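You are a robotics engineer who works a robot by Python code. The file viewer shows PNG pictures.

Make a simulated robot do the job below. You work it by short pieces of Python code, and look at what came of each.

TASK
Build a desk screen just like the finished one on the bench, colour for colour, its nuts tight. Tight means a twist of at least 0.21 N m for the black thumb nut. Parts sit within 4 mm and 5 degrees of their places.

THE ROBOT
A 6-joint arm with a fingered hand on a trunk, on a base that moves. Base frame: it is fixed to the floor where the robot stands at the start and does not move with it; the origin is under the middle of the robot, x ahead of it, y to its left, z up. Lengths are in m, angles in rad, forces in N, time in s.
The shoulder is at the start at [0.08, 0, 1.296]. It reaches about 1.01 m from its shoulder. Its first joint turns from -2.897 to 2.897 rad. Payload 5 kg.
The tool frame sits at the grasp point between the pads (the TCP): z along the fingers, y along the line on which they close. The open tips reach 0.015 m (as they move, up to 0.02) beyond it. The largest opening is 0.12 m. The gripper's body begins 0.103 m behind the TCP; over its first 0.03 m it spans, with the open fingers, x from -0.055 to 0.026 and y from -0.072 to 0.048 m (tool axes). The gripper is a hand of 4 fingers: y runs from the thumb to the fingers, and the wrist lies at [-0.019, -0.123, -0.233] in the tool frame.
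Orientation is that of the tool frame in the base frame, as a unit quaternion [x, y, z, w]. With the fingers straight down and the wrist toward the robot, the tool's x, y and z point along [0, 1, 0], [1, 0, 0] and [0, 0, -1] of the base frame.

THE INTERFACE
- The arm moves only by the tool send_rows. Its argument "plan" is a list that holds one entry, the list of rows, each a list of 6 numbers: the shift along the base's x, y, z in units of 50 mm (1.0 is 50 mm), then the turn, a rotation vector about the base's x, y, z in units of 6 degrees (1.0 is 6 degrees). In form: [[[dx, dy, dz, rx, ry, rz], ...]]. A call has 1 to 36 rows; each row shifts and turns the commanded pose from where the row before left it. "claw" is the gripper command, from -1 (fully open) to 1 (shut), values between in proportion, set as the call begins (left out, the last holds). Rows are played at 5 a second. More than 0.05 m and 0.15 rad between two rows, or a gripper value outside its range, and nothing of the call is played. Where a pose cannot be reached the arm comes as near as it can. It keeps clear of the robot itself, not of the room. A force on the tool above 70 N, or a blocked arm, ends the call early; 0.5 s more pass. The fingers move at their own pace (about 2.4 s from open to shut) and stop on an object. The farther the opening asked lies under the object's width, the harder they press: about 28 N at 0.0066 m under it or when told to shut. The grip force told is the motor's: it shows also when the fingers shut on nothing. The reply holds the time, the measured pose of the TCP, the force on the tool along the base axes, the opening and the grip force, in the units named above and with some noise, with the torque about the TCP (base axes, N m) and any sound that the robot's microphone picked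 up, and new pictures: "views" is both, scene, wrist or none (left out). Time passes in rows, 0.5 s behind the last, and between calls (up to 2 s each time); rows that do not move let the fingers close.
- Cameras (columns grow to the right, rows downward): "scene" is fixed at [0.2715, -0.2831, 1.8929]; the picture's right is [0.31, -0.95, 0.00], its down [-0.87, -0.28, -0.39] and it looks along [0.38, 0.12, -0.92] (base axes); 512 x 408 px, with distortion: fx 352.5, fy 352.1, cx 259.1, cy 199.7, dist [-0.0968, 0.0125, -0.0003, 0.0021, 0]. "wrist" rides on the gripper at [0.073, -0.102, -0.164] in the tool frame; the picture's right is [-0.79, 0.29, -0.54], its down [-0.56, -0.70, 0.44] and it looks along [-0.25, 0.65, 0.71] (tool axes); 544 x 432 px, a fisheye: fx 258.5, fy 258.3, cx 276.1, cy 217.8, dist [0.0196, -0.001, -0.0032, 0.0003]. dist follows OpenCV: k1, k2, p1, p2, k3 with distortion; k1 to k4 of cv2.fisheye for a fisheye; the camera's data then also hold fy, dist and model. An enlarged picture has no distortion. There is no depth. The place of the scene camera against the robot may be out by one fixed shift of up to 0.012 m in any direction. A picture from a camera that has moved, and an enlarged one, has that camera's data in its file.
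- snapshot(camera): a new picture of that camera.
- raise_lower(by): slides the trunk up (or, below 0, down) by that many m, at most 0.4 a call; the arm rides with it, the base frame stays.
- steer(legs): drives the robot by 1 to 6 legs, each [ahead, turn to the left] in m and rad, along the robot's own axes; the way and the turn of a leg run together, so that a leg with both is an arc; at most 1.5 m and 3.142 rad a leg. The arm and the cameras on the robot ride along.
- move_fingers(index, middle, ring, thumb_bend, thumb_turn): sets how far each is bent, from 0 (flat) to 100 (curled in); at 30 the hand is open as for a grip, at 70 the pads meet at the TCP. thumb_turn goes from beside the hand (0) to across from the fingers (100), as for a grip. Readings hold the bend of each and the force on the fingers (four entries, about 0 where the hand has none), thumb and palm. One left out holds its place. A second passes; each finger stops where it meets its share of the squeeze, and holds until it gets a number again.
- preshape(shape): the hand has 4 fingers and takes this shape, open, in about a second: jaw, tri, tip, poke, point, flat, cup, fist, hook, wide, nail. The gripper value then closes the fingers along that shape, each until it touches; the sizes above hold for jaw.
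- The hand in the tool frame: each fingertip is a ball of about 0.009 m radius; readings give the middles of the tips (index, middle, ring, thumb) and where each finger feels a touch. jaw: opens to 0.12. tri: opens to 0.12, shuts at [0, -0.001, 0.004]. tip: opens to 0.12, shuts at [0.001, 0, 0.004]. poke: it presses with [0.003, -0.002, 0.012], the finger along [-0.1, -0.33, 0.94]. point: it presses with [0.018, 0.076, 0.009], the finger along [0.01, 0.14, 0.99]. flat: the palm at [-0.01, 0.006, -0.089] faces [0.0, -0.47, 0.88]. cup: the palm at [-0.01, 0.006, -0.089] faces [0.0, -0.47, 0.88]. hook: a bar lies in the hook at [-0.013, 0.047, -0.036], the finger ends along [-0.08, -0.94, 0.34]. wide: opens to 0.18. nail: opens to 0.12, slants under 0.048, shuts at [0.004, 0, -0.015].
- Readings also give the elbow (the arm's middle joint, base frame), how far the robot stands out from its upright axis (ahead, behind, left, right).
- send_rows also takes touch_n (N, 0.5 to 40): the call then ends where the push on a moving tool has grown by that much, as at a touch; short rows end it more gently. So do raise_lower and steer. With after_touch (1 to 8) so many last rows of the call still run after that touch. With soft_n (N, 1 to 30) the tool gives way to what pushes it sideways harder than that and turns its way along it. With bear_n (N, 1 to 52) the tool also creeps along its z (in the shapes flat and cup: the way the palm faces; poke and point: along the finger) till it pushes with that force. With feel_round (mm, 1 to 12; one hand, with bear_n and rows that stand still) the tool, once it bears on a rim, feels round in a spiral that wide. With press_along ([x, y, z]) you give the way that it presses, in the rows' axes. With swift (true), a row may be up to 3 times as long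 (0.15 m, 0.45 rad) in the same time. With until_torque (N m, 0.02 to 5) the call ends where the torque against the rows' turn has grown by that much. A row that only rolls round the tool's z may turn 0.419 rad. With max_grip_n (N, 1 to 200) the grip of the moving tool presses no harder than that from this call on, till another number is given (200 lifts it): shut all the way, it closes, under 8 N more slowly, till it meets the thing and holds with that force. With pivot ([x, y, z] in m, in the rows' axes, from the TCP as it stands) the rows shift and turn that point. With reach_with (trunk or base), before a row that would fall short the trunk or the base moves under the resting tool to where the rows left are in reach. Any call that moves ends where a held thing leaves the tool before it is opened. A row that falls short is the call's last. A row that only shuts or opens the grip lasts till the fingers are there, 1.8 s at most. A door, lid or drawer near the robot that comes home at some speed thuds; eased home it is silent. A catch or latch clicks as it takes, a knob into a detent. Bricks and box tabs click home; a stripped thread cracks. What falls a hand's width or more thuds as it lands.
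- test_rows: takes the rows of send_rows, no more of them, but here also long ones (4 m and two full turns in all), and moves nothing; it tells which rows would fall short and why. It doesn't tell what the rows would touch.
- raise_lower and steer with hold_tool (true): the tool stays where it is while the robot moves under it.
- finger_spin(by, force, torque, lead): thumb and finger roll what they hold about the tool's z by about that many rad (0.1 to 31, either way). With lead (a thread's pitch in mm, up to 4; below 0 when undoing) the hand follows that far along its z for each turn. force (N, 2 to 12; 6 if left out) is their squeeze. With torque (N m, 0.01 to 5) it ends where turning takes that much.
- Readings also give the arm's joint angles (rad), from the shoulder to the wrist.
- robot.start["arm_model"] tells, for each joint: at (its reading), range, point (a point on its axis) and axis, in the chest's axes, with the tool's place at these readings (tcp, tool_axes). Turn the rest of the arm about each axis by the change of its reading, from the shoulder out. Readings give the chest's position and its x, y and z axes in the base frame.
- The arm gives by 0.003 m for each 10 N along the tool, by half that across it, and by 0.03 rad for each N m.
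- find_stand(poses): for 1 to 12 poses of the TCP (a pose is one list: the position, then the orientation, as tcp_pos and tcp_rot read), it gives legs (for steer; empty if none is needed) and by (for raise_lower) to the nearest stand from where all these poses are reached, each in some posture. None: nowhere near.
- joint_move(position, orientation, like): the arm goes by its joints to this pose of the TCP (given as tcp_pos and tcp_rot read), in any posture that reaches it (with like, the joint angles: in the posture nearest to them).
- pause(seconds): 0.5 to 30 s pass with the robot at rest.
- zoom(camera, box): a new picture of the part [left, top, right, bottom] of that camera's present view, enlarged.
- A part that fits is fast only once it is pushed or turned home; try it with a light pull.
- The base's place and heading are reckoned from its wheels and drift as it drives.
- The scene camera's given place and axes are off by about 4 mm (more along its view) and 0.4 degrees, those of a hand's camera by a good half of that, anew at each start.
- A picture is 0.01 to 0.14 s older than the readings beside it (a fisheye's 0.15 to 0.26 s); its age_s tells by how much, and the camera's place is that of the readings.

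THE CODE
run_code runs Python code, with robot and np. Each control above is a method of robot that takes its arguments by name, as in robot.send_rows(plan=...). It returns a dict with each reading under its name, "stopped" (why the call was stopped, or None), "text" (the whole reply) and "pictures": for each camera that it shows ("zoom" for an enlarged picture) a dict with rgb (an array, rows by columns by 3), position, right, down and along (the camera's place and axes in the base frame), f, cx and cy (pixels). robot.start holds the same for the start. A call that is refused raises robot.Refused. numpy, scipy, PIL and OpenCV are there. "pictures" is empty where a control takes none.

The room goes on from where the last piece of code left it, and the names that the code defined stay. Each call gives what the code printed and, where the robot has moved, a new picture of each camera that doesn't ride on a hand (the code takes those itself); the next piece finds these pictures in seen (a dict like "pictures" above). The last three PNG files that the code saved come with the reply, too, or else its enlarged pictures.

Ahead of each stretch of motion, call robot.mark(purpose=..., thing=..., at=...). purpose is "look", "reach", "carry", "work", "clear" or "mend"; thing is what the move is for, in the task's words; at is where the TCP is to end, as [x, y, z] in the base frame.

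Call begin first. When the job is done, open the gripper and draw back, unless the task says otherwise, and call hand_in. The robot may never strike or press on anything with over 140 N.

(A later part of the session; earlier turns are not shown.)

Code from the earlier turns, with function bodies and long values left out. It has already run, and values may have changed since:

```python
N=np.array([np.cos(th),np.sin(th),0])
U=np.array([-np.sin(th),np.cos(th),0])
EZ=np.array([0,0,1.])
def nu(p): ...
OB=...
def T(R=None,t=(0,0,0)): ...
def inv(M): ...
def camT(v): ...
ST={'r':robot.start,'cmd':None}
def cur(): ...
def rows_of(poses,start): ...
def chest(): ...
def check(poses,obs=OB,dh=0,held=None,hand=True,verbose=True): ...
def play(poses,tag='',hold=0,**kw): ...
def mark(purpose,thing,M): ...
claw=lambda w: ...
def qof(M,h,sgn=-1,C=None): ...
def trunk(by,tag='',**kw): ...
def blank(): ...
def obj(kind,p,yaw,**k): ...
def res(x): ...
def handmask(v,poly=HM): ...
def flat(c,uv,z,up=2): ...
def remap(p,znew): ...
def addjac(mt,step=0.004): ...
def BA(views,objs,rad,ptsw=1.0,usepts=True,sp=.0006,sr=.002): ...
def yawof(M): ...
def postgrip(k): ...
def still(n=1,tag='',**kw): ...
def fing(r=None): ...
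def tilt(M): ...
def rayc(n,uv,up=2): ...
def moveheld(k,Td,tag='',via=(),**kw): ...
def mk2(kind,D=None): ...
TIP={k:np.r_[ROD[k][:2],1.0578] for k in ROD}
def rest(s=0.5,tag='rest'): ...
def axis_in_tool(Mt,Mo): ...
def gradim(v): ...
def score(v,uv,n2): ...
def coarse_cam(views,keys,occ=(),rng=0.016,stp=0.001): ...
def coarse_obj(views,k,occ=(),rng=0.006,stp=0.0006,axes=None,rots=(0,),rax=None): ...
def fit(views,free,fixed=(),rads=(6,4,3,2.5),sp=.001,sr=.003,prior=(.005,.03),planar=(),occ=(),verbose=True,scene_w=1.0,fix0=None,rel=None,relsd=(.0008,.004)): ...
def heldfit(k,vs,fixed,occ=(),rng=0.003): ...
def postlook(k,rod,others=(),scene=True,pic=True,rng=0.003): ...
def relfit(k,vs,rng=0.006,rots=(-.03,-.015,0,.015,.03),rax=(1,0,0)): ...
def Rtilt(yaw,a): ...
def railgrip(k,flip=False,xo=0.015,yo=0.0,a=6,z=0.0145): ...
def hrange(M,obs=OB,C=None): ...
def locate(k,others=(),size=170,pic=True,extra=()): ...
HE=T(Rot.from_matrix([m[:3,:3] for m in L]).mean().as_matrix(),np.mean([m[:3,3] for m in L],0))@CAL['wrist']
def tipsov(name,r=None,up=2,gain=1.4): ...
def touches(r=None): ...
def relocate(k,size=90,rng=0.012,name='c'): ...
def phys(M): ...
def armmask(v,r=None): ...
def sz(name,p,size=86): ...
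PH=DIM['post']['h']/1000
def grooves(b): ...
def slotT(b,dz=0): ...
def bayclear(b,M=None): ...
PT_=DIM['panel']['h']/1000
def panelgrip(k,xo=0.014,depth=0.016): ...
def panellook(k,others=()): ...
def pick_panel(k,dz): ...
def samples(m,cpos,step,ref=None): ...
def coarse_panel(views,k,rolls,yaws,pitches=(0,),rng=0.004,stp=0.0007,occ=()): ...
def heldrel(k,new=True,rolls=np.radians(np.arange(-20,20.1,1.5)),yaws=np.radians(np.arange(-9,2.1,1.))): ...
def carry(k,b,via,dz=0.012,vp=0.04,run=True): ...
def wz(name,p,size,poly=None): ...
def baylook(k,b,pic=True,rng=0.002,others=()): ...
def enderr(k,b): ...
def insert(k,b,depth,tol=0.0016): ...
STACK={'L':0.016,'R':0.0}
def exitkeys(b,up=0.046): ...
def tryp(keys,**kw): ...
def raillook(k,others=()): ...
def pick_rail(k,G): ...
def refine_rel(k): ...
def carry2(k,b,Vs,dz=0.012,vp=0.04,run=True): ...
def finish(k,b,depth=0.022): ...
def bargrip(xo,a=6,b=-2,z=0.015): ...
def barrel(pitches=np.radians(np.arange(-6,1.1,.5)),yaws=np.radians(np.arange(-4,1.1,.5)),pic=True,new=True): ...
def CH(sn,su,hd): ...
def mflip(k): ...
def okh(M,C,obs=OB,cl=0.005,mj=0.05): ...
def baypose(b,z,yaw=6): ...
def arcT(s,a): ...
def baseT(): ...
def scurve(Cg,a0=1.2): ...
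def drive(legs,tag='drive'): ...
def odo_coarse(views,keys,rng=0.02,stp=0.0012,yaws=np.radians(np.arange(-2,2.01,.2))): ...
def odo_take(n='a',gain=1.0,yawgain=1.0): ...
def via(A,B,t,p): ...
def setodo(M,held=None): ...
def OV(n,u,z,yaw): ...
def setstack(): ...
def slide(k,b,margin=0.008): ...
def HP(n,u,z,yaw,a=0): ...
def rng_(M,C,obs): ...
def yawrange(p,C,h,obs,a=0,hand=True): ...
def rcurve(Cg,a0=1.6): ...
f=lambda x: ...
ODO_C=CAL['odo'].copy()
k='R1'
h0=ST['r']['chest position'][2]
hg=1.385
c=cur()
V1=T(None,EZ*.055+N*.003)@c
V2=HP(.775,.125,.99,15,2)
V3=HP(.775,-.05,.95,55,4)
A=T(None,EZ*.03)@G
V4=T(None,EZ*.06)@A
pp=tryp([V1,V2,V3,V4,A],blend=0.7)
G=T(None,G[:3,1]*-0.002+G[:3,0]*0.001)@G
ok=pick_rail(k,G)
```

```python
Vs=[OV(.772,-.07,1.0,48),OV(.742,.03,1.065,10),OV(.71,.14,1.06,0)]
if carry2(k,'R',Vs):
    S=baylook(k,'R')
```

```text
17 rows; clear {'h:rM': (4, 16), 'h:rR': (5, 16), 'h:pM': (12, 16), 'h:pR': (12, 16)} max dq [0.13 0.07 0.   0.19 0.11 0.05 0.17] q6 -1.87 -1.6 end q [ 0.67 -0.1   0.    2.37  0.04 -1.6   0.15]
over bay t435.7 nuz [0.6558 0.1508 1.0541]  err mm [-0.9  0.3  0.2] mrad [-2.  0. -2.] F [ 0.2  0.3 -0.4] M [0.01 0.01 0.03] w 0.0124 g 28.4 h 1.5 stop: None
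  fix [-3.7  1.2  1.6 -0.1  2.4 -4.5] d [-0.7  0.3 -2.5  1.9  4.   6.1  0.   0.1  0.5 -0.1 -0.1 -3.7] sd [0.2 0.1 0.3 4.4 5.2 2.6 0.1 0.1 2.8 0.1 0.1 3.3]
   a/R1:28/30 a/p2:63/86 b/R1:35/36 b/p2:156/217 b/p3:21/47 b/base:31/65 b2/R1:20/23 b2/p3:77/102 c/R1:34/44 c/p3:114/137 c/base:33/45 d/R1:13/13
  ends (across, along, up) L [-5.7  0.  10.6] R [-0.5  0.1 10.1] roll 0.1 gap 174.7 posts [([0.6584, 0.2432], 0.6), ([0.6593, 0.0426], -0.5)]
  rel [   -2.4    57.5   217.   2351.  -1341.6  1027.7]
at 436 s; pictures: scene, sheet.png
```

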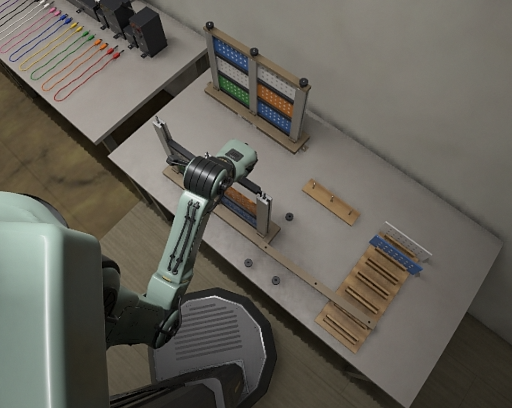

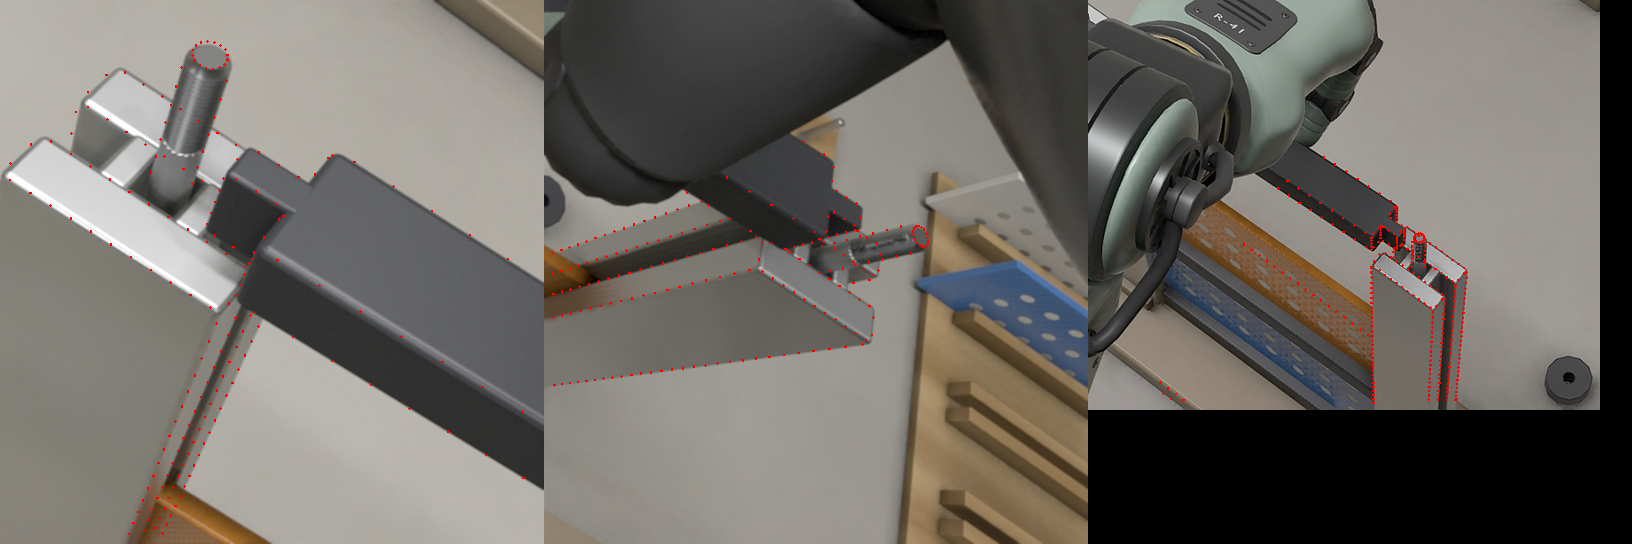

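```python
ok=finish(k,'R');print(STACK)
```

```text
align t436.9 nuz [0.6602 0.151  1.0476]  err mm [0.2 0.6 0.6] mrad [-6. -3. -2.] F [-0.8  0.1  0.6] M [ 0.    0.02 -0.02] w 0.0121 g 27.7 h 1.5 stop: None
  ends (across, along, up) L [-0.4  0.9  2.2] R [0.1 0.9 4.5] roll -0.8 gap 174.7 posts [([0.6586, 0.2432], 0.5), ([0.6593, 0.0426], -0.6)]
  rel [   -2.1    57.8   217.2  2354.5 -1354.5  1003.2]
enter t438.7 nuz [0.6592 0.1497 1.022 ]  err mm [-1.2  0.4  0.2] mrad [-5. -5. -0.] F [ 0.4 -0.1  0.1] M [-0.01 -0.01 -0.06] w 0.0118 g 28.3 h 1.5 stop: None
   ff [17.4, 5.0, 4.2, 0.0, 26.0, 0.0] bend [66.0, 66.0, 68.0, 65.0, 100.0] tips [[7.6, 14.6, 5.8], [-14.9, 15.0, 3.6], [-36.2, 13.9, -0.2], [0.3, -17.6, 2.9]] ['touch: [[0.0078, 0.0102, 0.0048], [-0.0143, 0.0082, 0.0037], [-0.0353, 0.0068, -0.0011], [-0.0004, -0.0114, 0.0021]]']
  hand clear (np.float64(10.7), np.float64(43.7))
slide t440.0 nuz [0.6591 0.1502 0.9558]  err mm [-1.4  0.9  1.2] mrad [-5. -5. -0.] F [-0.4 -1.3 -1.1] M [ 0.01 -0.01 -0.04] w 0.0117 g 28.1 h 1.4318 stop: None
seat t441.6 nuz [0.6596 0.1492 0.9477]  F [-0.2 -0.5  1. ] M [-0.03 -0.   -0.01] w 0.0117 g 27.8 h 1.4318 stop: stopped in row 5: the force on the tool changed by as much as was asked; the commanded pose now lies on the row's line, as far along as the tool got
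  above its place by -0.1 mm
done True
{'L': 0.20800000000000002, 'R': 0.20800000000000002}
at 442 s; pictures: scene, none.png, sheet.png
```

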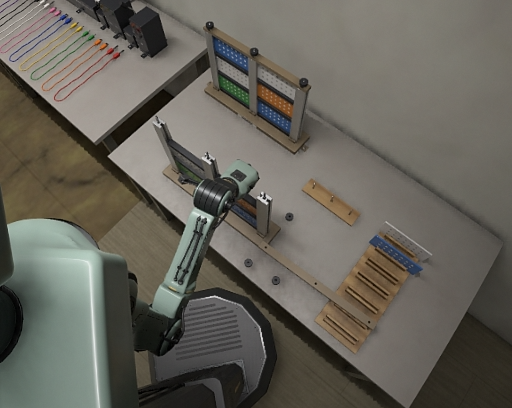

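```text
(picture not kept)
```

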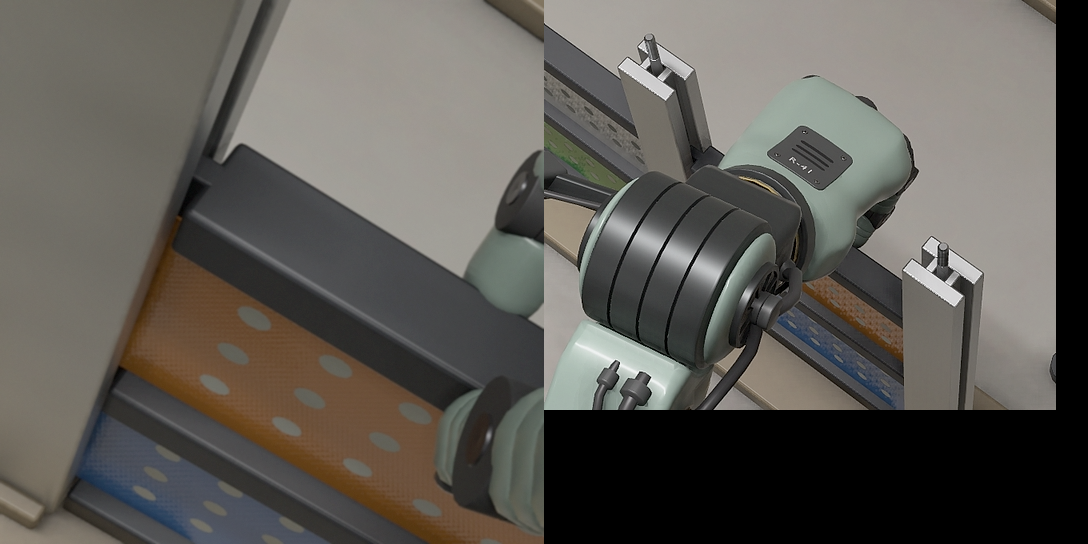

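```python
k='w1';G=panelgrip(k);print(okh(G,chest()))
h0=ST['r']['chest position'][2];hg=1.30;A=T(None,EZ*(h0-hg+.04))@G;c=cur();print(qof(G,hg).round(2))
V1=T(None,EZ*.05+N*.003)@c;V2=HP(.78,.12,1.02,3,3);V3=HP(.85,-.12,1.01,0,1)
pp=tryp([V1,V2,V3,A],blend=0.7);check([G],dh=hg-h0)
if pp:
    mark('clear','rail',V1)
    r=still(1,'open',claw=claw(0.033))
    mark('reach','white panel',G)
    r=play(pp,'over w1')
    if not r['stopped']:
        r=trunk(hg-h0,'down');rest();panellook(k,['b1']);print((nu((camT('a')@inv(HE))[:3,3]-cur()[:3,3])*1000).round(1))
```

```text
(np.float64(1.0), np.float64(1.3))
[ 1.51  0.83  0.    0.79  0.4  -1.09 -0.7 ]
19 rows; clear {'rR': (37, 0), 'h:rR': (38, 0), 'h:pM': (58, 0), 'pR': (39, 0), 'h:pR': (24, 0), 'h:panR': (11, 0)} max dq [0.08 0.1  0.   0.16 0.04 0.08 0.06] q6 -1.68 -1.2 end q [ 1.51  0.83  0.    0.91  0.38 -1.2  -0.65]
1 rows; clear {'h:rack': (38, 0), 'h:b1': (10, 0), 'h:w1': (9, 0)} max dq  q6 -1.09 -1.09 end q [ 1.51  0.83  0.    0.79  0.4  -1.09 -0.7 ]
open t443.1 nuz [0.6597 0.1495 0.9476]  F [0.9 0.  0.4] M [-0.01 -0.01 -0.02] w 0.034 g 0.1 h 1.4318 stop: None
over w1 t447.4 nuz [ 0.9108 -0.3479  0.9698]  err mm [-1.2 -0.7  1.6] mrad [-2.  1. -4.] F [-0.7  0.3  0.2] M [ 0.01 -0.01 -0.01] w 0.0337 g 0.1 h 1.4318 stop: None
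down t449.5 nuz [ 0.9113 -0.3479  0.8378]  err mm [-0.7 -0.8  1.4] mrad [-2.  1. -4.] F [-1.   0.1 -0.4] M [-0.04 -0.03  0.  ] w 0.0337 g 0.2 h 1.298 stop: None
rest t450.1 nuz [ 0.9114 -0.3476  0.8373]  err mm [-0.6 -0.5  0.9] mrad [-2.  1. -4.] F [0.  0.  1.2] M [0.01 0.01 0.05] w 0.0337 g 0.1 h 1.298 stop: None
  fix [-0.9  0.9  1.   1.5  0.1 -0.8] d [-0.5 -0.2  0.7  4.7  0.7  1. ] sd [0.3 0.2 0.7 3.9 2.8 3.2]
   a/w1:105/117 a/b1:72/98 c/w1:11/11
  moved [-0.6  0.1  0.7  4.7  0.7  1. ] top middle in tool [-14.5  -0.8  27.5]
[ 0.3  0.3 -0.8]
at 450 s; pictures: scene, sheet.png
```

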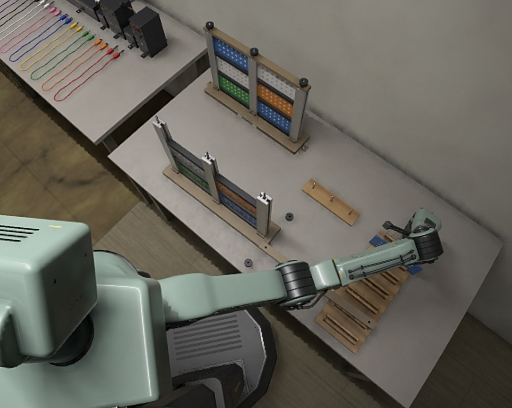

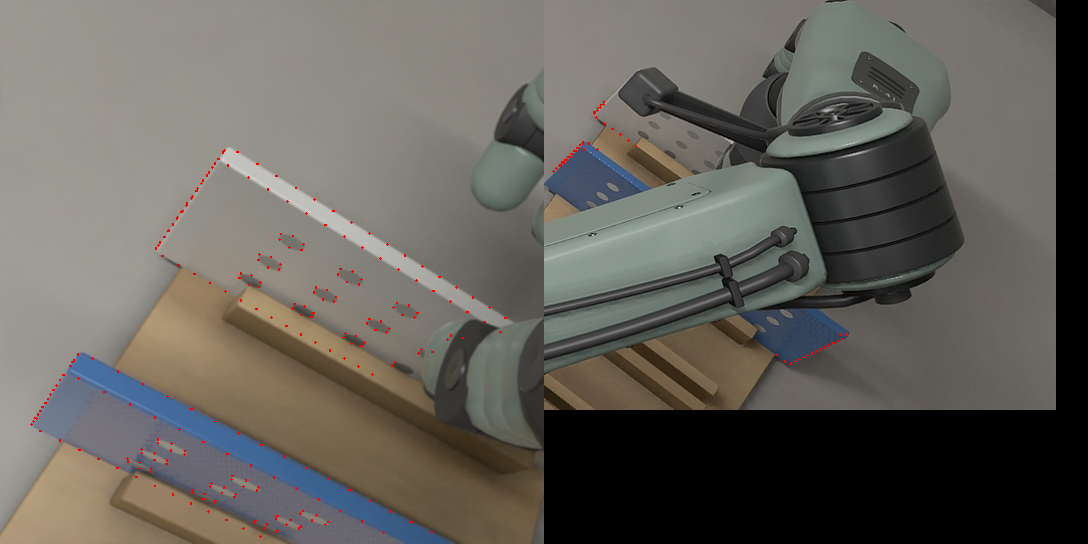

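```python
ok=pick_panel(k,0.040);print(ok)
if ok:
    mark('carry','white panel',slotT('R',STACK['R']-PH+0.072))
    r=trunk(1.53-ST['r']['chest position'][2],'lift');fing();OB.pop('w1')
    heldrel(k)
    Vs=[OV(.79,-.08,1.05,-3),OV(.715,.138,1.055,0)]
    carry2(k,'R',Vs,run=False)
```

```text
down t452.2 nuz [ 0.9113 -0.3476  0.7986]  err mm [-0.7 -0.4  2.2] mrad [-2.  1. -4.] F [-0.4  0.1  0.1] M [-0.03  0.01 -0.01] w 0.0337 g 0.0 h 1.298 stop: None
  fix [-1.1  0.6  0.9 -0.2 -1.6  0.1] d [] sd []
   a/w1:95/117
  top middle in tool [-14.8  -0.3 -11.8]
grip t454.5 nuz [ 0.9115 -0.3478  0.7984]  err mm [-0.5 -0.7  2. ] mrad [-3. -0. -1.] F [ 0.7 -0.2  0.3] M [-0.05 -0.04 -0.01] w 0.0002 g 28.1 h 1.298 stop: None
   ff [19.9, 5.2, 3.8, 0.0, 27.8, 0.1] bend [70.0, 71.0, 71.0, 68.0, 100.0] tips [[13.9, 4.9, 4.7], [-12.9, 6.7, 3.1], [-34.7, 5.8, -0.4], [2.9, -11.9, 3.4]] ['touch: [[0.0141, -0.0013, 0.0058], [-0.0145, -0.0009, 0.0035], [-0.0354, -0.0013, 0.0012], [0.0028, -0.0069, 0.003]]']
True
lift t458.0 nuz [ 0.9119 -0.3467  1.0277]  err mm [-0.1  0.4 -0.7] mrad [-3.  2. -3.] F [ 0.8  0.5 -1.4] M [0.01 0.   0.03] w 0.0 g 27.9 h 1.5306 stop: None
   ff [17.8, 5.7, 2.3, 0.1, 25.9, 0.1] bend [70.0, 71.0, 71.0, 68.0, 100.0] tips [[8.8, 7.4, 5.0], [-14.0, 6.2, 3.9], [-35.9, 4.8, -0.4], [0.0, -10.6, 3.0]] ['touch: [[0.0097, 0.0012, 0.0051], [-0.0139, -0.0009, 0.003], [-0.0349, -0.0019, -0.0013], [-0.0003, -0.0052, 0.0033]]']
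  fix [-0.1  0.4  0.5 -0.6 -0.2 -0.3] d [-1.2 -0.2  1.6 -4.6  1.   3.1] sd [0.9 0.3 0.9 3.5 3.3 3.3]
   a/w1:107/107 b/w1:86/93 c/w1:9/10
  [ 0.9023 -0.3596  0.9573] yaw -7.0 tilt [ 5.53 -0.43] in tool [-14.9  -5.4   3.3] [  -32.     88.8   250.4  2370.1 -1268.5  1207.2]
18 rows; clear {'h:rM': (9, 17), 'h:rR': (10, 17), 'h:pM': (12, 17), 'h:pR': (12, 17)} max dq [0.11 0.09 0.   0.2  0.07 0.08 0.07] q6 -1.64 -1.14 end q [ 0.54 -0.09  0.    2.42 -0.16 -1.6   0.16]
at 458 s; pictures: scene, sheet.png
```

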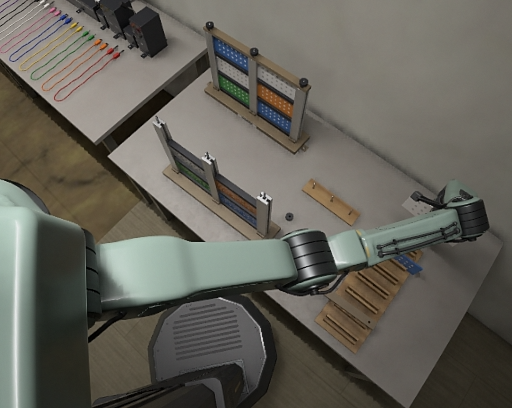

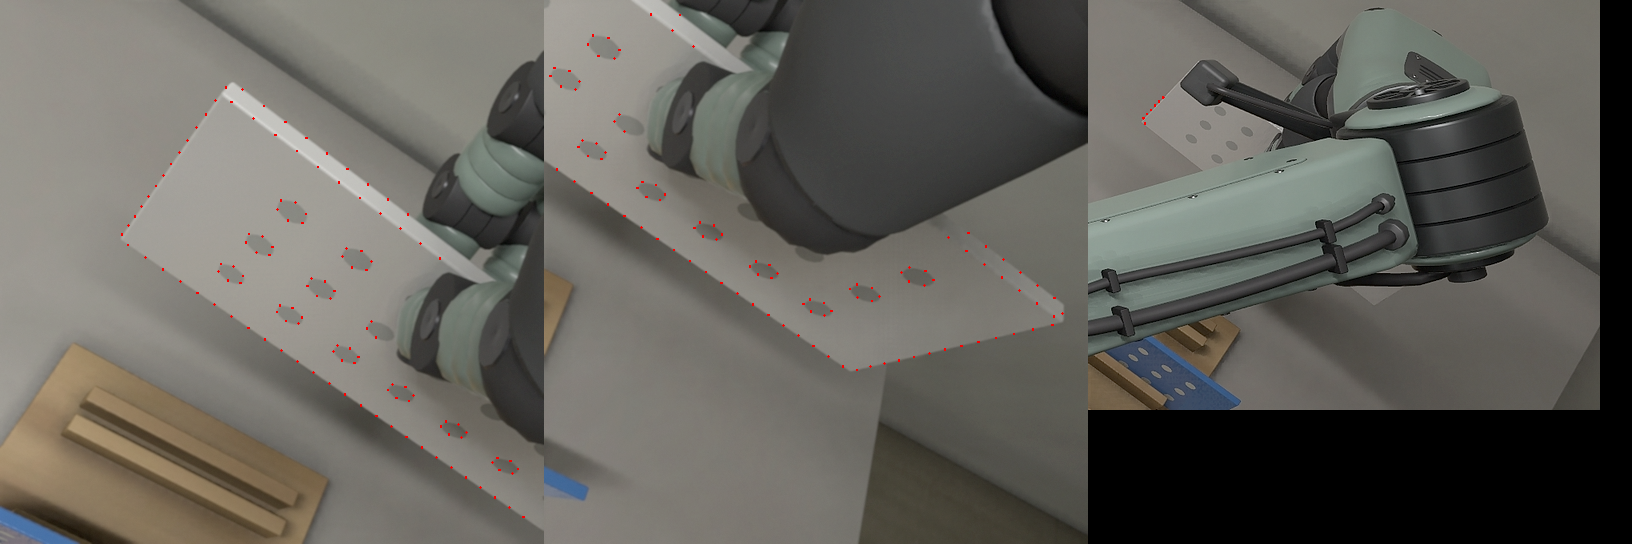

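```python
if carry2(k,'R',Vs):
    S=baylook(k,'R');fing()
```

```text
18 rows; clear {'h:rM': (9, 17), 'h:rR': (10, 17), 'h:pM': (12, 17), 'h:pR': (12, 17)} max dq [0.11 0.09 0.   0.2  0.07 0.08 0.07] q6 -1.64 -1.14 end q [ 0.54 -0.09  0.    2.42 -0.16 -1.6   0.16]
over bay t462.3 nuz [0.6582 0.157  1.1093]  err mm [-2.1  0.8  1.2] mrad [-3. -1. -3.] F [ 0.3 -0.4 -1.4] M [0.01 0.01 0.04] w 0.0 g 27.7 h 1.5306 stop: None
  fix [-3.4  1.7 -0.9  0.   5.5 -6.3] d [-1.3  0.8 -0.9 -2.7  0.3  7.2 -0.4 -0.3  5.8 -0.1 -0.4 -1.5] sd [0.1 0.1 0.2 2.1 1.3 1.4 0.1 0.1 2.4 0.1 0.1 3.3]
   a/w1:35/40 a/p2:126/147 a/base:18/32 b/w1:105/117 b/p2:174/194 b/p3:65/128 b/base:25/57 b2/w1:48/66 b2/p3:79/107 c/w1:104/114 c/p2:78/127 c/p3:121/137 c/base:51/66 d/w1:77/86 d/p2:44/79
  ends (across, along, up) L [-2.   1.5 11.3] R [-0.9  1.5 11.3] roll -0.7 gap 174.8 posts [([0.6582, 0.243], 0.8), ([0.6592, 0.0422], -0.7)]
  rel [  -32.1    88.4   250.9  2377.4 -1275.6  1205.1]
   ff [18.9, 3.2, 3.8, 0.1, 25.7, 0.0] bend [70.0, 71.0, 71.0, 68.0, 100.0] tips [[8.8, 5.9, 5.3], [-13.5, 6.6, 3.1], [-36.4, 3.4, -0.5], [-0.1, -11.5, 3.4]] ['touch: [[0.0093, 0.0009, 0.0057], [-0.0118, -0.0016, 0.0027], [-0.0356, -0.0027, 0.0003], [-0.0004, -0.0051, 0.0038]]']
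at 462 s; pictures: scene, sheet.png
```

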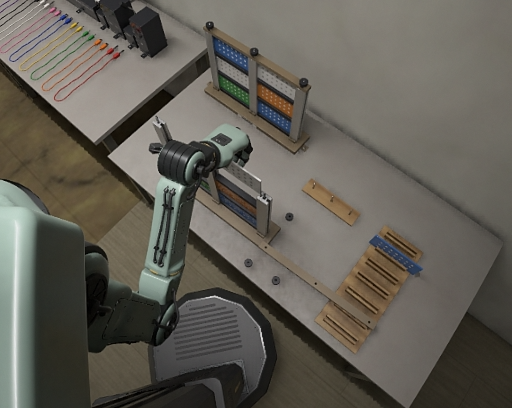

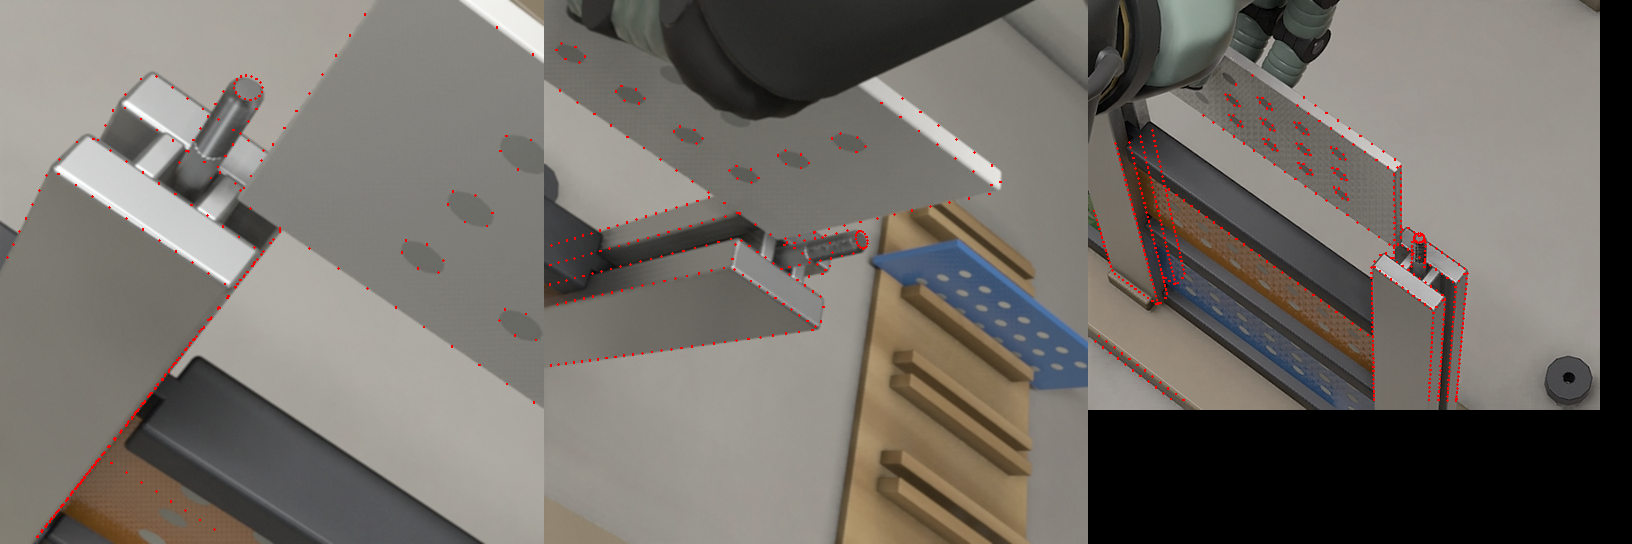

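```python
ok=finish(k,'R',0.025);print(STACK)
```

```text
align t463.3 nuz [0.6619 0.1542 1.1014]  err mm [-0.7 -0.4  1.1] mrad [ 0. -2. -5.] F [-0.6 -0.2 -1.9] M [0.01 0.04 0.03] w 0.0 g 27.5 h 1.5301 stop: None
  ends (across, along, up) L [-0.4  0.8  4.2] R [-0.1  0.8  4. ] roll -0.0 gap 175.0 posts [([0.6583, 0.2429], 0.8), ([0.6588, 0.0418], -0.9)]
  rel [  -32.1    88.3   250.6  2377.8 -1275.5  1204.6]
enter t465.2 nuz [0.6618 0.1541 1.0723]  err mm [-1.2  0.2  1.2] mrad [ 1. -2. -3.] F [ 1.3 -0.2 -1.2] M [0.02 0.02 0.01] w 0.0 g 28.2 h 1.5301 stop: None
   ff [19.5, 2.2, 3.5, 0.1, 25.5, 0.0] bend [70.0, 71.0, 71.0, 68.0, 100.0] tips [[6.6, 5.9, 4.7], [-14.9, 5.8, 4.2], [-36.4, 3.4, -0.5], [-0.3, -11.4, 2.6]] ['touch: [[0.0072, 0.0006, 0.0038], [-0.0141, -0.0004, 0.0033], [-0.0343, -0.0037, 0.0006], [-0.0007, -0.005, 0.003]]']
  hand clear (np.float64(33.8), np.float64(38.7))
slide t466.4 nuz [0.6614 0.1542 1.0253]  err mm [-1.6  0.3  2.4] mrad [ 1. -2. -3.] F [ 0.1 -0.2 -0.9] M [ 0.01 -0.02 -0.02] w 0.0 g 27.6 h 1.4862 stop: None
seat t467.9 nuz [0.6619 0.154  1.018 ]  F [-0.5  0.4  0.2] M [-0.02  0.02  0.  ] w 0.0 g 28.3 h 1.4861 stop: stopped in row 5: the force on the tool changed by as much as was asked; the commanded pose now lies on the row's line, as far along as the tool got
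  above its place by 0.7 mm
done True
{'L': 0.20800000000000002, 'R': 0.28800000000000003}
at 468 s; pictures: scene, none.png, sheet.png
```

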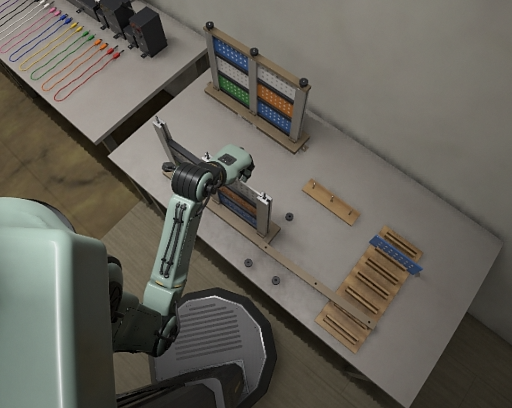

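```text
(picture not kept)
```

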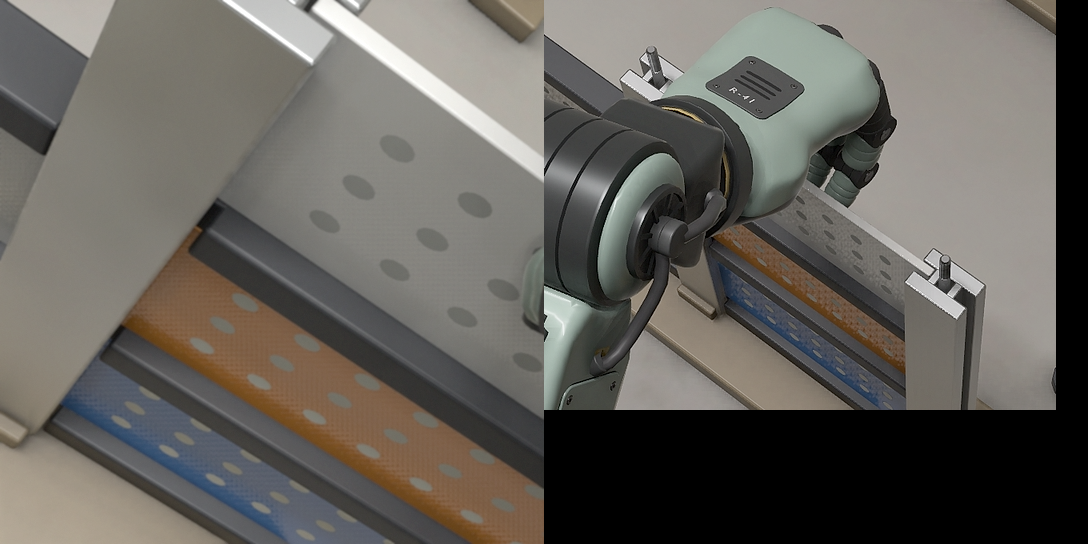

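```python
k='b1';G=panelgrip(k);print(okh(G,chest()))
h0=ST['r']['chest position'][2];hg=1.39;A=T(None,EZ*(h0-hg+.04))@G;c=cur();print(qof(G,hg).round(2))
V1=T(None,EZ*.06+N*.003)@c;V2=HP(.735,.06,1.09,3,0);V3=HP(.80,-.14,1.04,0,0)
pp=tryp([V1,V2,V3,A],blend=0.7);check([G],dh=hg-h0)
if pp:
    mark('clear','white panel',V1)
    r=still(1,'open',claw=claw(0.033))
    mark('reach','blue panel',G)
    r=play(pp,'over b1')
    if not r['stopped']:
        r=trunk(hg-h0,'down');rest();panellook(k,[]);print((nu((camT('a')@inv(HE))[:3,3]-cur()[:3,3])*1000).round(1))
```

```text
(np.float64(1.0), np.float64(1.4))
[ 1.56  0.67  0.    0.83  0.46 -1.01 -0.82]
18 rows; clear {'h:rR': (38, 4), 'h:pM': (53, 0), 'h:pR': (54, 0), 'h:panR': (5, 0)} max dq [0.11 0.09 0.   0.17 0.07 0.11 0.07] q6 -1.76 -1.13 end q [ 1.56  0.65  0.    0.98  0.42 -1.13 -0.75]
1 rows; clear {'h:rack': (38, 0), 'h:b1': (8, 0)} max dq  q6 -1.01 -1.01 end q [ 1.56  0.67  0.    0.83  0.46 -1.01 -0.82]
open t469.4 nuz [0.6622 0.1541 1.0178]  F [ 0.5 -0.5 -0.1] M [-0.02 -0.01  0.  ] w 0.0344 g 0.1 h 1.4861 stop: None
over b1 t473.5 nuz [ 0.8506 -0.3454  0.9313]  err mm [-1.1 -0.1 -1.2] mrad [-1.  6.  2.] F [0.4 0.3 0.4] M [-0.01  0.01 -0.01] w 0.0345 g 0.1 h 1.4861 stop: None
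down t475.1 nuz [ 0.8513 -0.3452  0.8367]  err mm [-0.4  0.1  0.3] mrad [-4.  5.  2.] F [ 0.2 -0.   0.9] M [ 0.03 -0.04 -0.02] w 0.0345 g 0.0 h 1.3916 stop: None
rest t475.6 nuz [ 0.8515 -0.3454  0.8365]  err mm [-0.3 -0.1  0.1] mrad [-4.  5.  2.] F [-0.  -0.2  0.7] M [ 0.02 -0.02  0.  ] w 0.0345 g 0.2 h 1.3916 stop: None
  fix [-0.6  0.4  1.   0.2 -0.8  0.3] d [-0.3 -0.   1.2  2.9  6.5 -0.7] sd [0.5 0.8 0.7 3.8 3.6 3.7]
   a/b1:92/119 c/b1:2/3
  moved [-0.7  0.2  1.2  2.9  6.5 -0.7] top middle in tool [-13.9  -0.2  27.3]
[ 0.1 -0.1 -0.6]
at 476 s; pictures: scene, sheet.png
```

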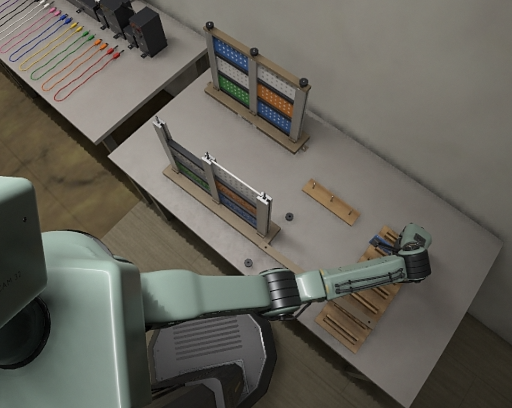

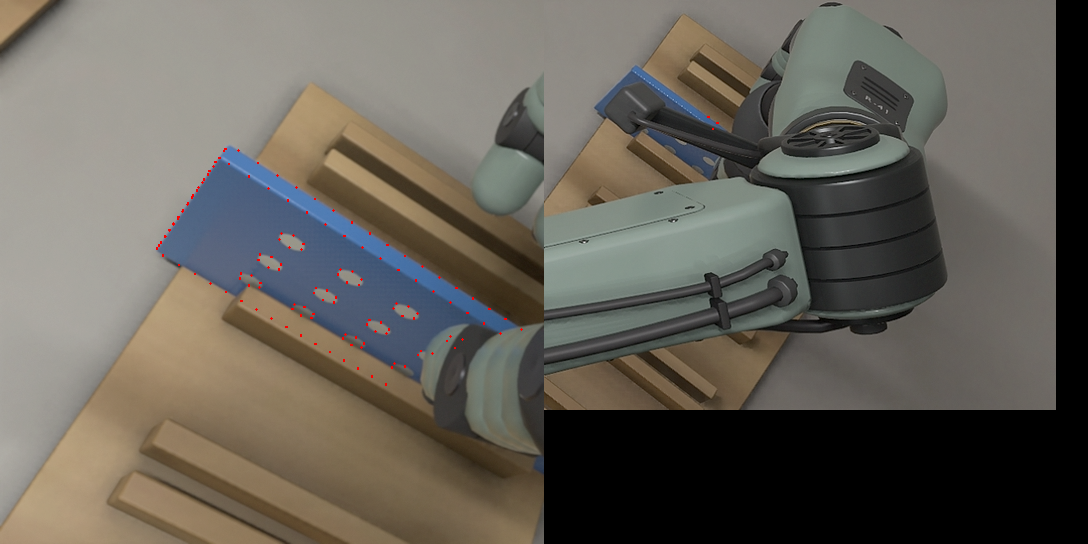

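```python
ok=pick_panel(k,0.039);print(ok)
if ok:
    mark('carry','blue panel',slotT('L',STACK['L']-PH+0.072))
    r=trunk(1.53-ST['r']['chest position'][2],'lift');fing();OB.pop('b1')
    heldrel(k)
    Vs=[OV(.775,-.06,1.04,-3),OV(.712,.338,1.06,0)]
    carry2(k,'L',Vs,run=False)
```

```text
down t477.7 nuz [ 0.8507 -0.3452  0.7968]  err mm [-1.   0.1 -0.6] mrad [-5.  4.  2.] F [-0.2  0.2  0.2] M [ 0.01 -0.02 -0.03] w 0.0345 g 0.0 h 1.3916 stop: None
  fix [-0.5  0.9  0.7 -1.2 -1.7 -0.5] d [] sd []
   a/b1:94/117
  top middle in tool [-14.2  -0.6 -11.5]
grip t480.0 nuz [ 0.851  -0.3451  0.7967]  err mm [-0.7  0.2 -0.7] mrad [-5.  4.  5.] F [1.6 0.7 0.3] M [ 0.04 -0.08  0.13] w 0.0001 g 28.5 h 1.3916 stop: None
   ff [16.8, 5.5, 4.2, 0.0, 25.4, 0.0] bend [70.0, 71.0, 71.0, 68.0, 100.0] tips [[10.0, 6.3, 5.5], [-14.0, 7.4, 3.2], [-34.8, 4.9, 0.3], [1.3, -11.7, 2.3]] ['touch: [[0.01, -0.0003, 0.005], [-0.0133, -0.0003, 0.0038], [-0.0343, 0.0001, 0.0009], [0.0009, -0.005, 0.0035]]']
True
lift t482.3 nuz [ 0.8514 -0.3459  0.9359]  err mm [-0.3 -0.6  0.1] mrad [-4.  5.  4.] F [ 0.1  0.3 -0.3] M [ 0.02  0.02 -0.01] w 0.0001 g 27.8 h 1.5286 stop: None
   ff [18.0, 5.4, 2.2, 0.0, 25.4, 0.0] bend [70.0, 71.0, 71.0, 68.0, 100.0] tips [[6.6, 6.4, 5.1], [-13.9, 6.1, 3.3], [-35.0, 4.5, 0.3], [0.1, -10.6, 3.1]] ['touch: [[0.0072, 0.0013, 0.0049], [-0.0144, -0.001, 0.0029], [-0.0341, -0.0022, -0.0006], [-0.0014, -0.0047, 0.0033]]']
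  fix [-0.5  0.9  0.1 -1.2 -1.  -0.1] d [ -2.    0.6   0.5 -11.4   7.1  -7.3] sd [0.6 1.  0.8 3.7 3.1 3.4]
   a/b1:102/107 b/b1:77/94 c/b1:4/4
  [ 0.8428 -0.3591  0.8633] yaw -7.7 tilt [4.78 0.02] in tool [-15.3  -4.8   3.2] [  -30.8    87.9   251.8  2390.8 -1251.3  1176.3]
23 rows; clear {'h:rL': (8, 22), 'h:rM': (10, 21), 'h:pL': (12, 22), 'h:pM': (12, 22), 'h:panR': (34, 22)} max dq [0.11 0.08 0.   0.19 0.07 0.09 0.07] q6 -1.7 -1.05 end q [ 0.03  0.18  0.    2.12 -0.47 -1.7   0.54]
at 482 s; pictures: scene, sheet.png
```

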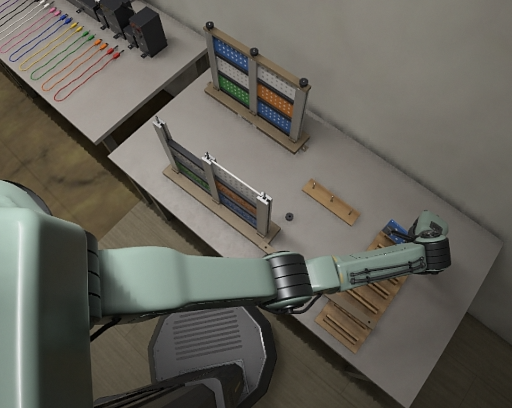

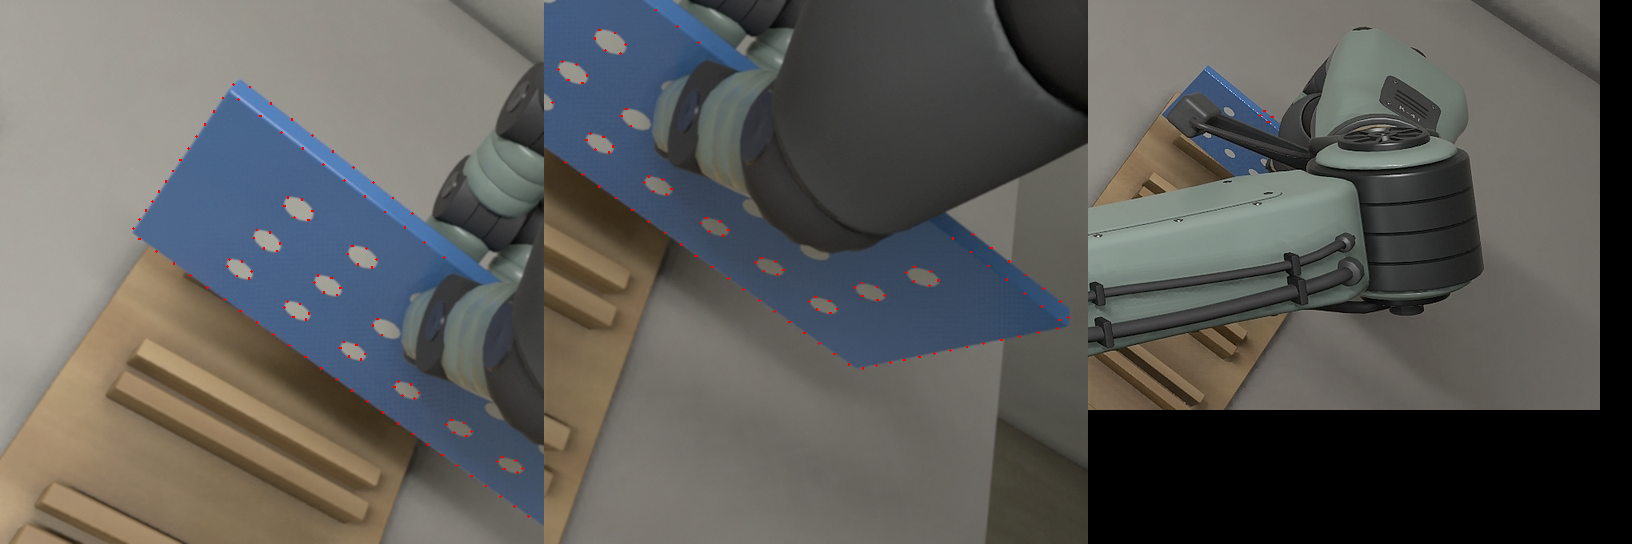

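```python
setodo(T(None,U*.002)@ODO_C,k)
Vs=[OV(.775,-.06,1.04,-3),OV(.712,.338,1.068,0)]
if carry2(k,'L',Vs):
    S=baylook(k,'L');fing()
```

```text
23 rows; clear {'h:rL': (8, 22), 'h:rM': (9, 21), 'h:pL': (12, 22), 'h:pM': (12, 22), 'h:panR': (34, 22)} max dq [0.11 0.08 0.   0.19 0.07 0.09 0.07] q6 -1.71 -1.05 end q [ 0.04  0.17  0.    2.13 -0.47 -1.7   0.53]
over bay t487.7 nuz [0.6592 0.3577 1.1101]  err mm [-1.1  0.2  0.6] mrad [-4.  0.  8.] F [-1.   1.  -1.3] M [0.03 0.   0.  ] w 0.0001 g 28.3 h 1.5286 stop: None
  fix [-3.7  1.3 -0.4 -0.5  2.9 -4.1] d [ -0.6   0.3  -0.3  18.9  -5.8  21.2  -0.3  -0.3  -2.3   0.1   0.1 -19.8] sd [0.1 0.1 0.2 1.5 1.1 1.  0.1 0.1 2.4 0.1 0.1 3.5]
   a/b1:40/40 a/p1:80/149 a/base:20/33 b/b1:114/118 b/p1:140/192 b/p2:73/135 b/base:30/61 b2/b1:56/65 b2/p2:77/117 b2/base:16/42 b2/p3:52/121 c/b1:129/130 c/p1:126/185 c/p2:71/127 c/base:58/65 d/b1:121/123 d/p1:81/115 d/p2:2/3
  ends (across, along, up) L [-4.3  3.4 13.8] R [ 3.7  3.6 10.5] roll -0.9 gap 174.9 posts [([0.6599, 0.4439], 0.1), ([0.6584, 0.2429], -0.3)]
  rel [  -32.8    86.    251.9  2401.5 -1307.4  1203.2]
   ff [18.4, 4.0, 3.5, 0.0, 26.0, 0.0] bend [70.0, 71.0, 71.0, 68.0, 100.0] tips [[8.9, 6.9, 3.5], [-13.9, 6.1, 3.3], [-36.1, 4.4, 0.2], [0.1, -10.6, 3.1]] ['touch: [[0.0092, 0.0013, 0.0045], [-0.0124, -0.0002, 0.0029], [-0.0362, -0.0015, -0.0005], [0.0005, -0.0046, 0.0036]]']
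at 488 s; pictures: scene, sheet.png
```

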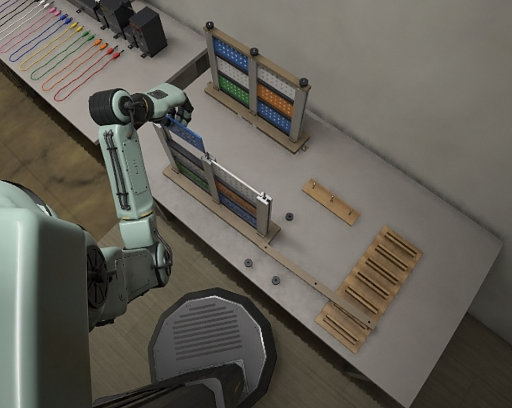

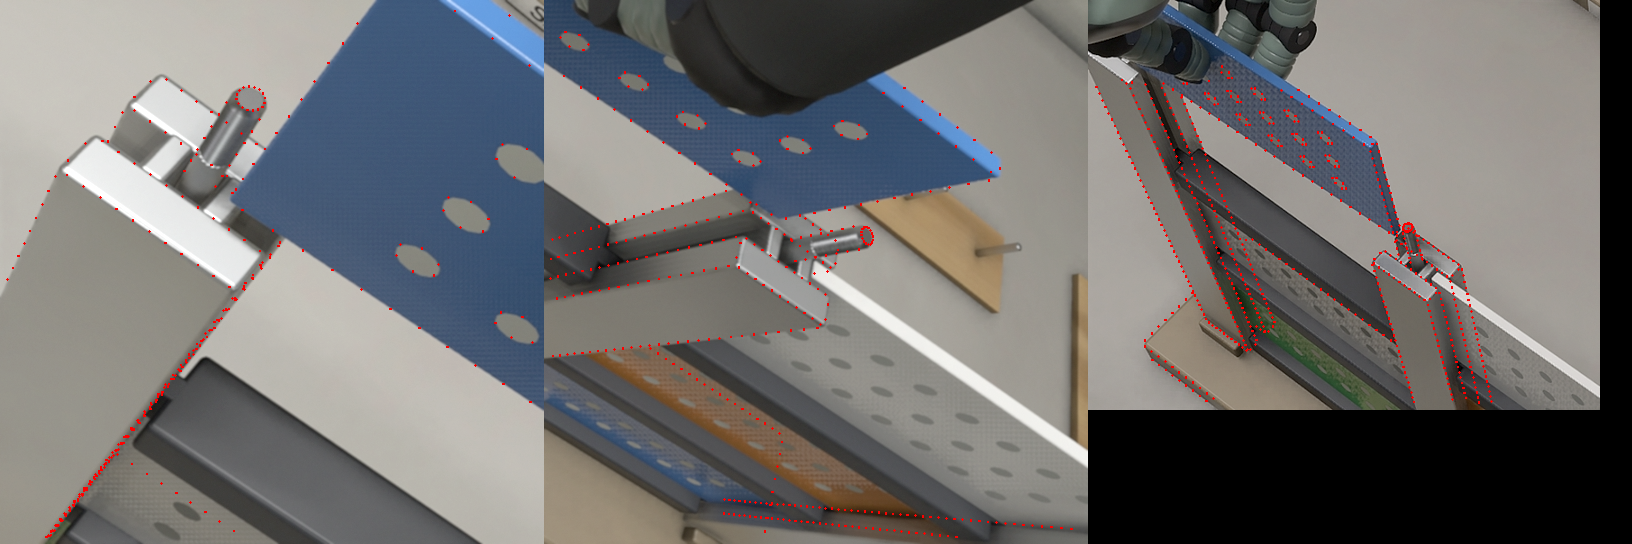

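```python
ok=finish(k,'L',0.025);print(STACK)
```

```text
align t488.7 nuz [0.6628 0.3567 1.0995]  err mm [ 0.5  1.4 -1.1] mrad [-4.  0.  2.] F [-0.   0.1 -0.8] M [ 0.02 -0.03 -0.01] w 0.0001 g 27.7 h 1.5285 stop: None
  ends (across, along, up) L [0.9 0.2 4. ] R [0.3 0.2 3.4] roll -0.1 gap 174.9 posts [([0.6599, 0.444], -0.7), ([0.6583, 0.2431], -0.3)]
  rel [  -32.8    86.    251.9  2401.4 -1305.6  1202. ]
enter t490.6 nuz [0.6622 0.3552 1.0723]  err mm [ 0.3 -0.2  0.5] mrad [-6.  4. -1.] F [-0.2 -0.2 -0.6] M [ 0.02 -0.03 -0.03] w 0.0001 g 27.9 h 1.5285 stop: None
   ff [18.9, 3.1, 5.1, 0.0, 27.0, 0.0] bend [70.0, 71.0, 71.0, 68.0, 100.0] tips [[10.5, 5.8, 5.2], [-13.7, 6.5, 4.4], [-36.0, 4.0, 0.5], [1.1, -12.1, 2.7]] ['touch: [[0.0109, -0.0001, 0.0049], [-0.0142, -0.0017, 0.0035], [-0.0363, -0.0018, -0.0003], [0.0002, -0.0058, 0.0031]]']
  hand clear (np.float64(34.4), np.float64(35.9))
slide t491.8 nuz [0.6609 0.3575 1.0244]  err mm [-1.   2.1  0.8] mrad [-4.  2.  1.] F [ 1.6 -0.3 -1.5] M [0.01 0.   0.06] w 0.0001 g 28.2 h 1.4808 stop: None
seat t493.2 nuz [0.6616 0.3561 1.0179]  F [-0.2  0.5  1.3] M [ 0.03 -0.03  0.09] w 0.0001 g 27.9 h 1.4808 stop: stopped in row 5: the force on the tool changed by as much as was asked; the commanded pose now lies on the row's line, as far along as the tool got
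  above its place by 1.5 mm
done True
{'L': 0.28800000000000003, 'R': 0.28800000000000003}
at 493 s; pictures: scene, none.png, sheet.png
```

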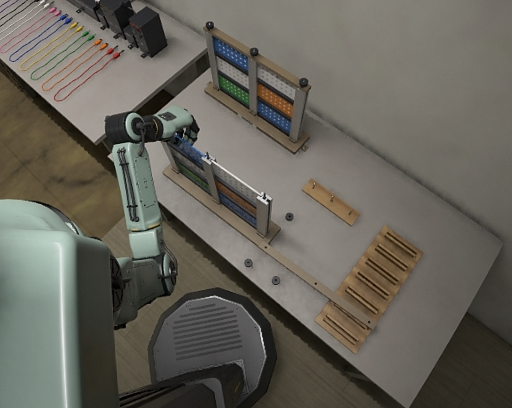

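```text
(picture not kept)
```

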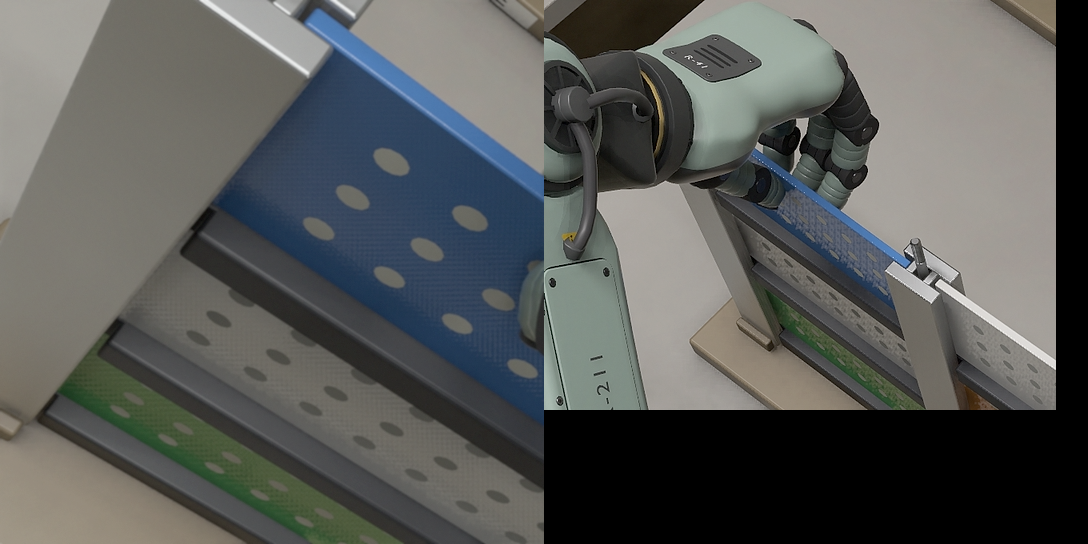

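```python
print({k:nu(v) for k,v in TIP.items()},PH,PT_)
```

```text
{'R': array([0.6582, 0.0423, 1.0586]), 'M': array([0.6588, 0.2428, 1.0586]), 'L': array([0.6595, 0.4433, 1.0586])} 0.28923000000000004 0.07922
at 493 s; pictures: none, as the robot has not moved
```

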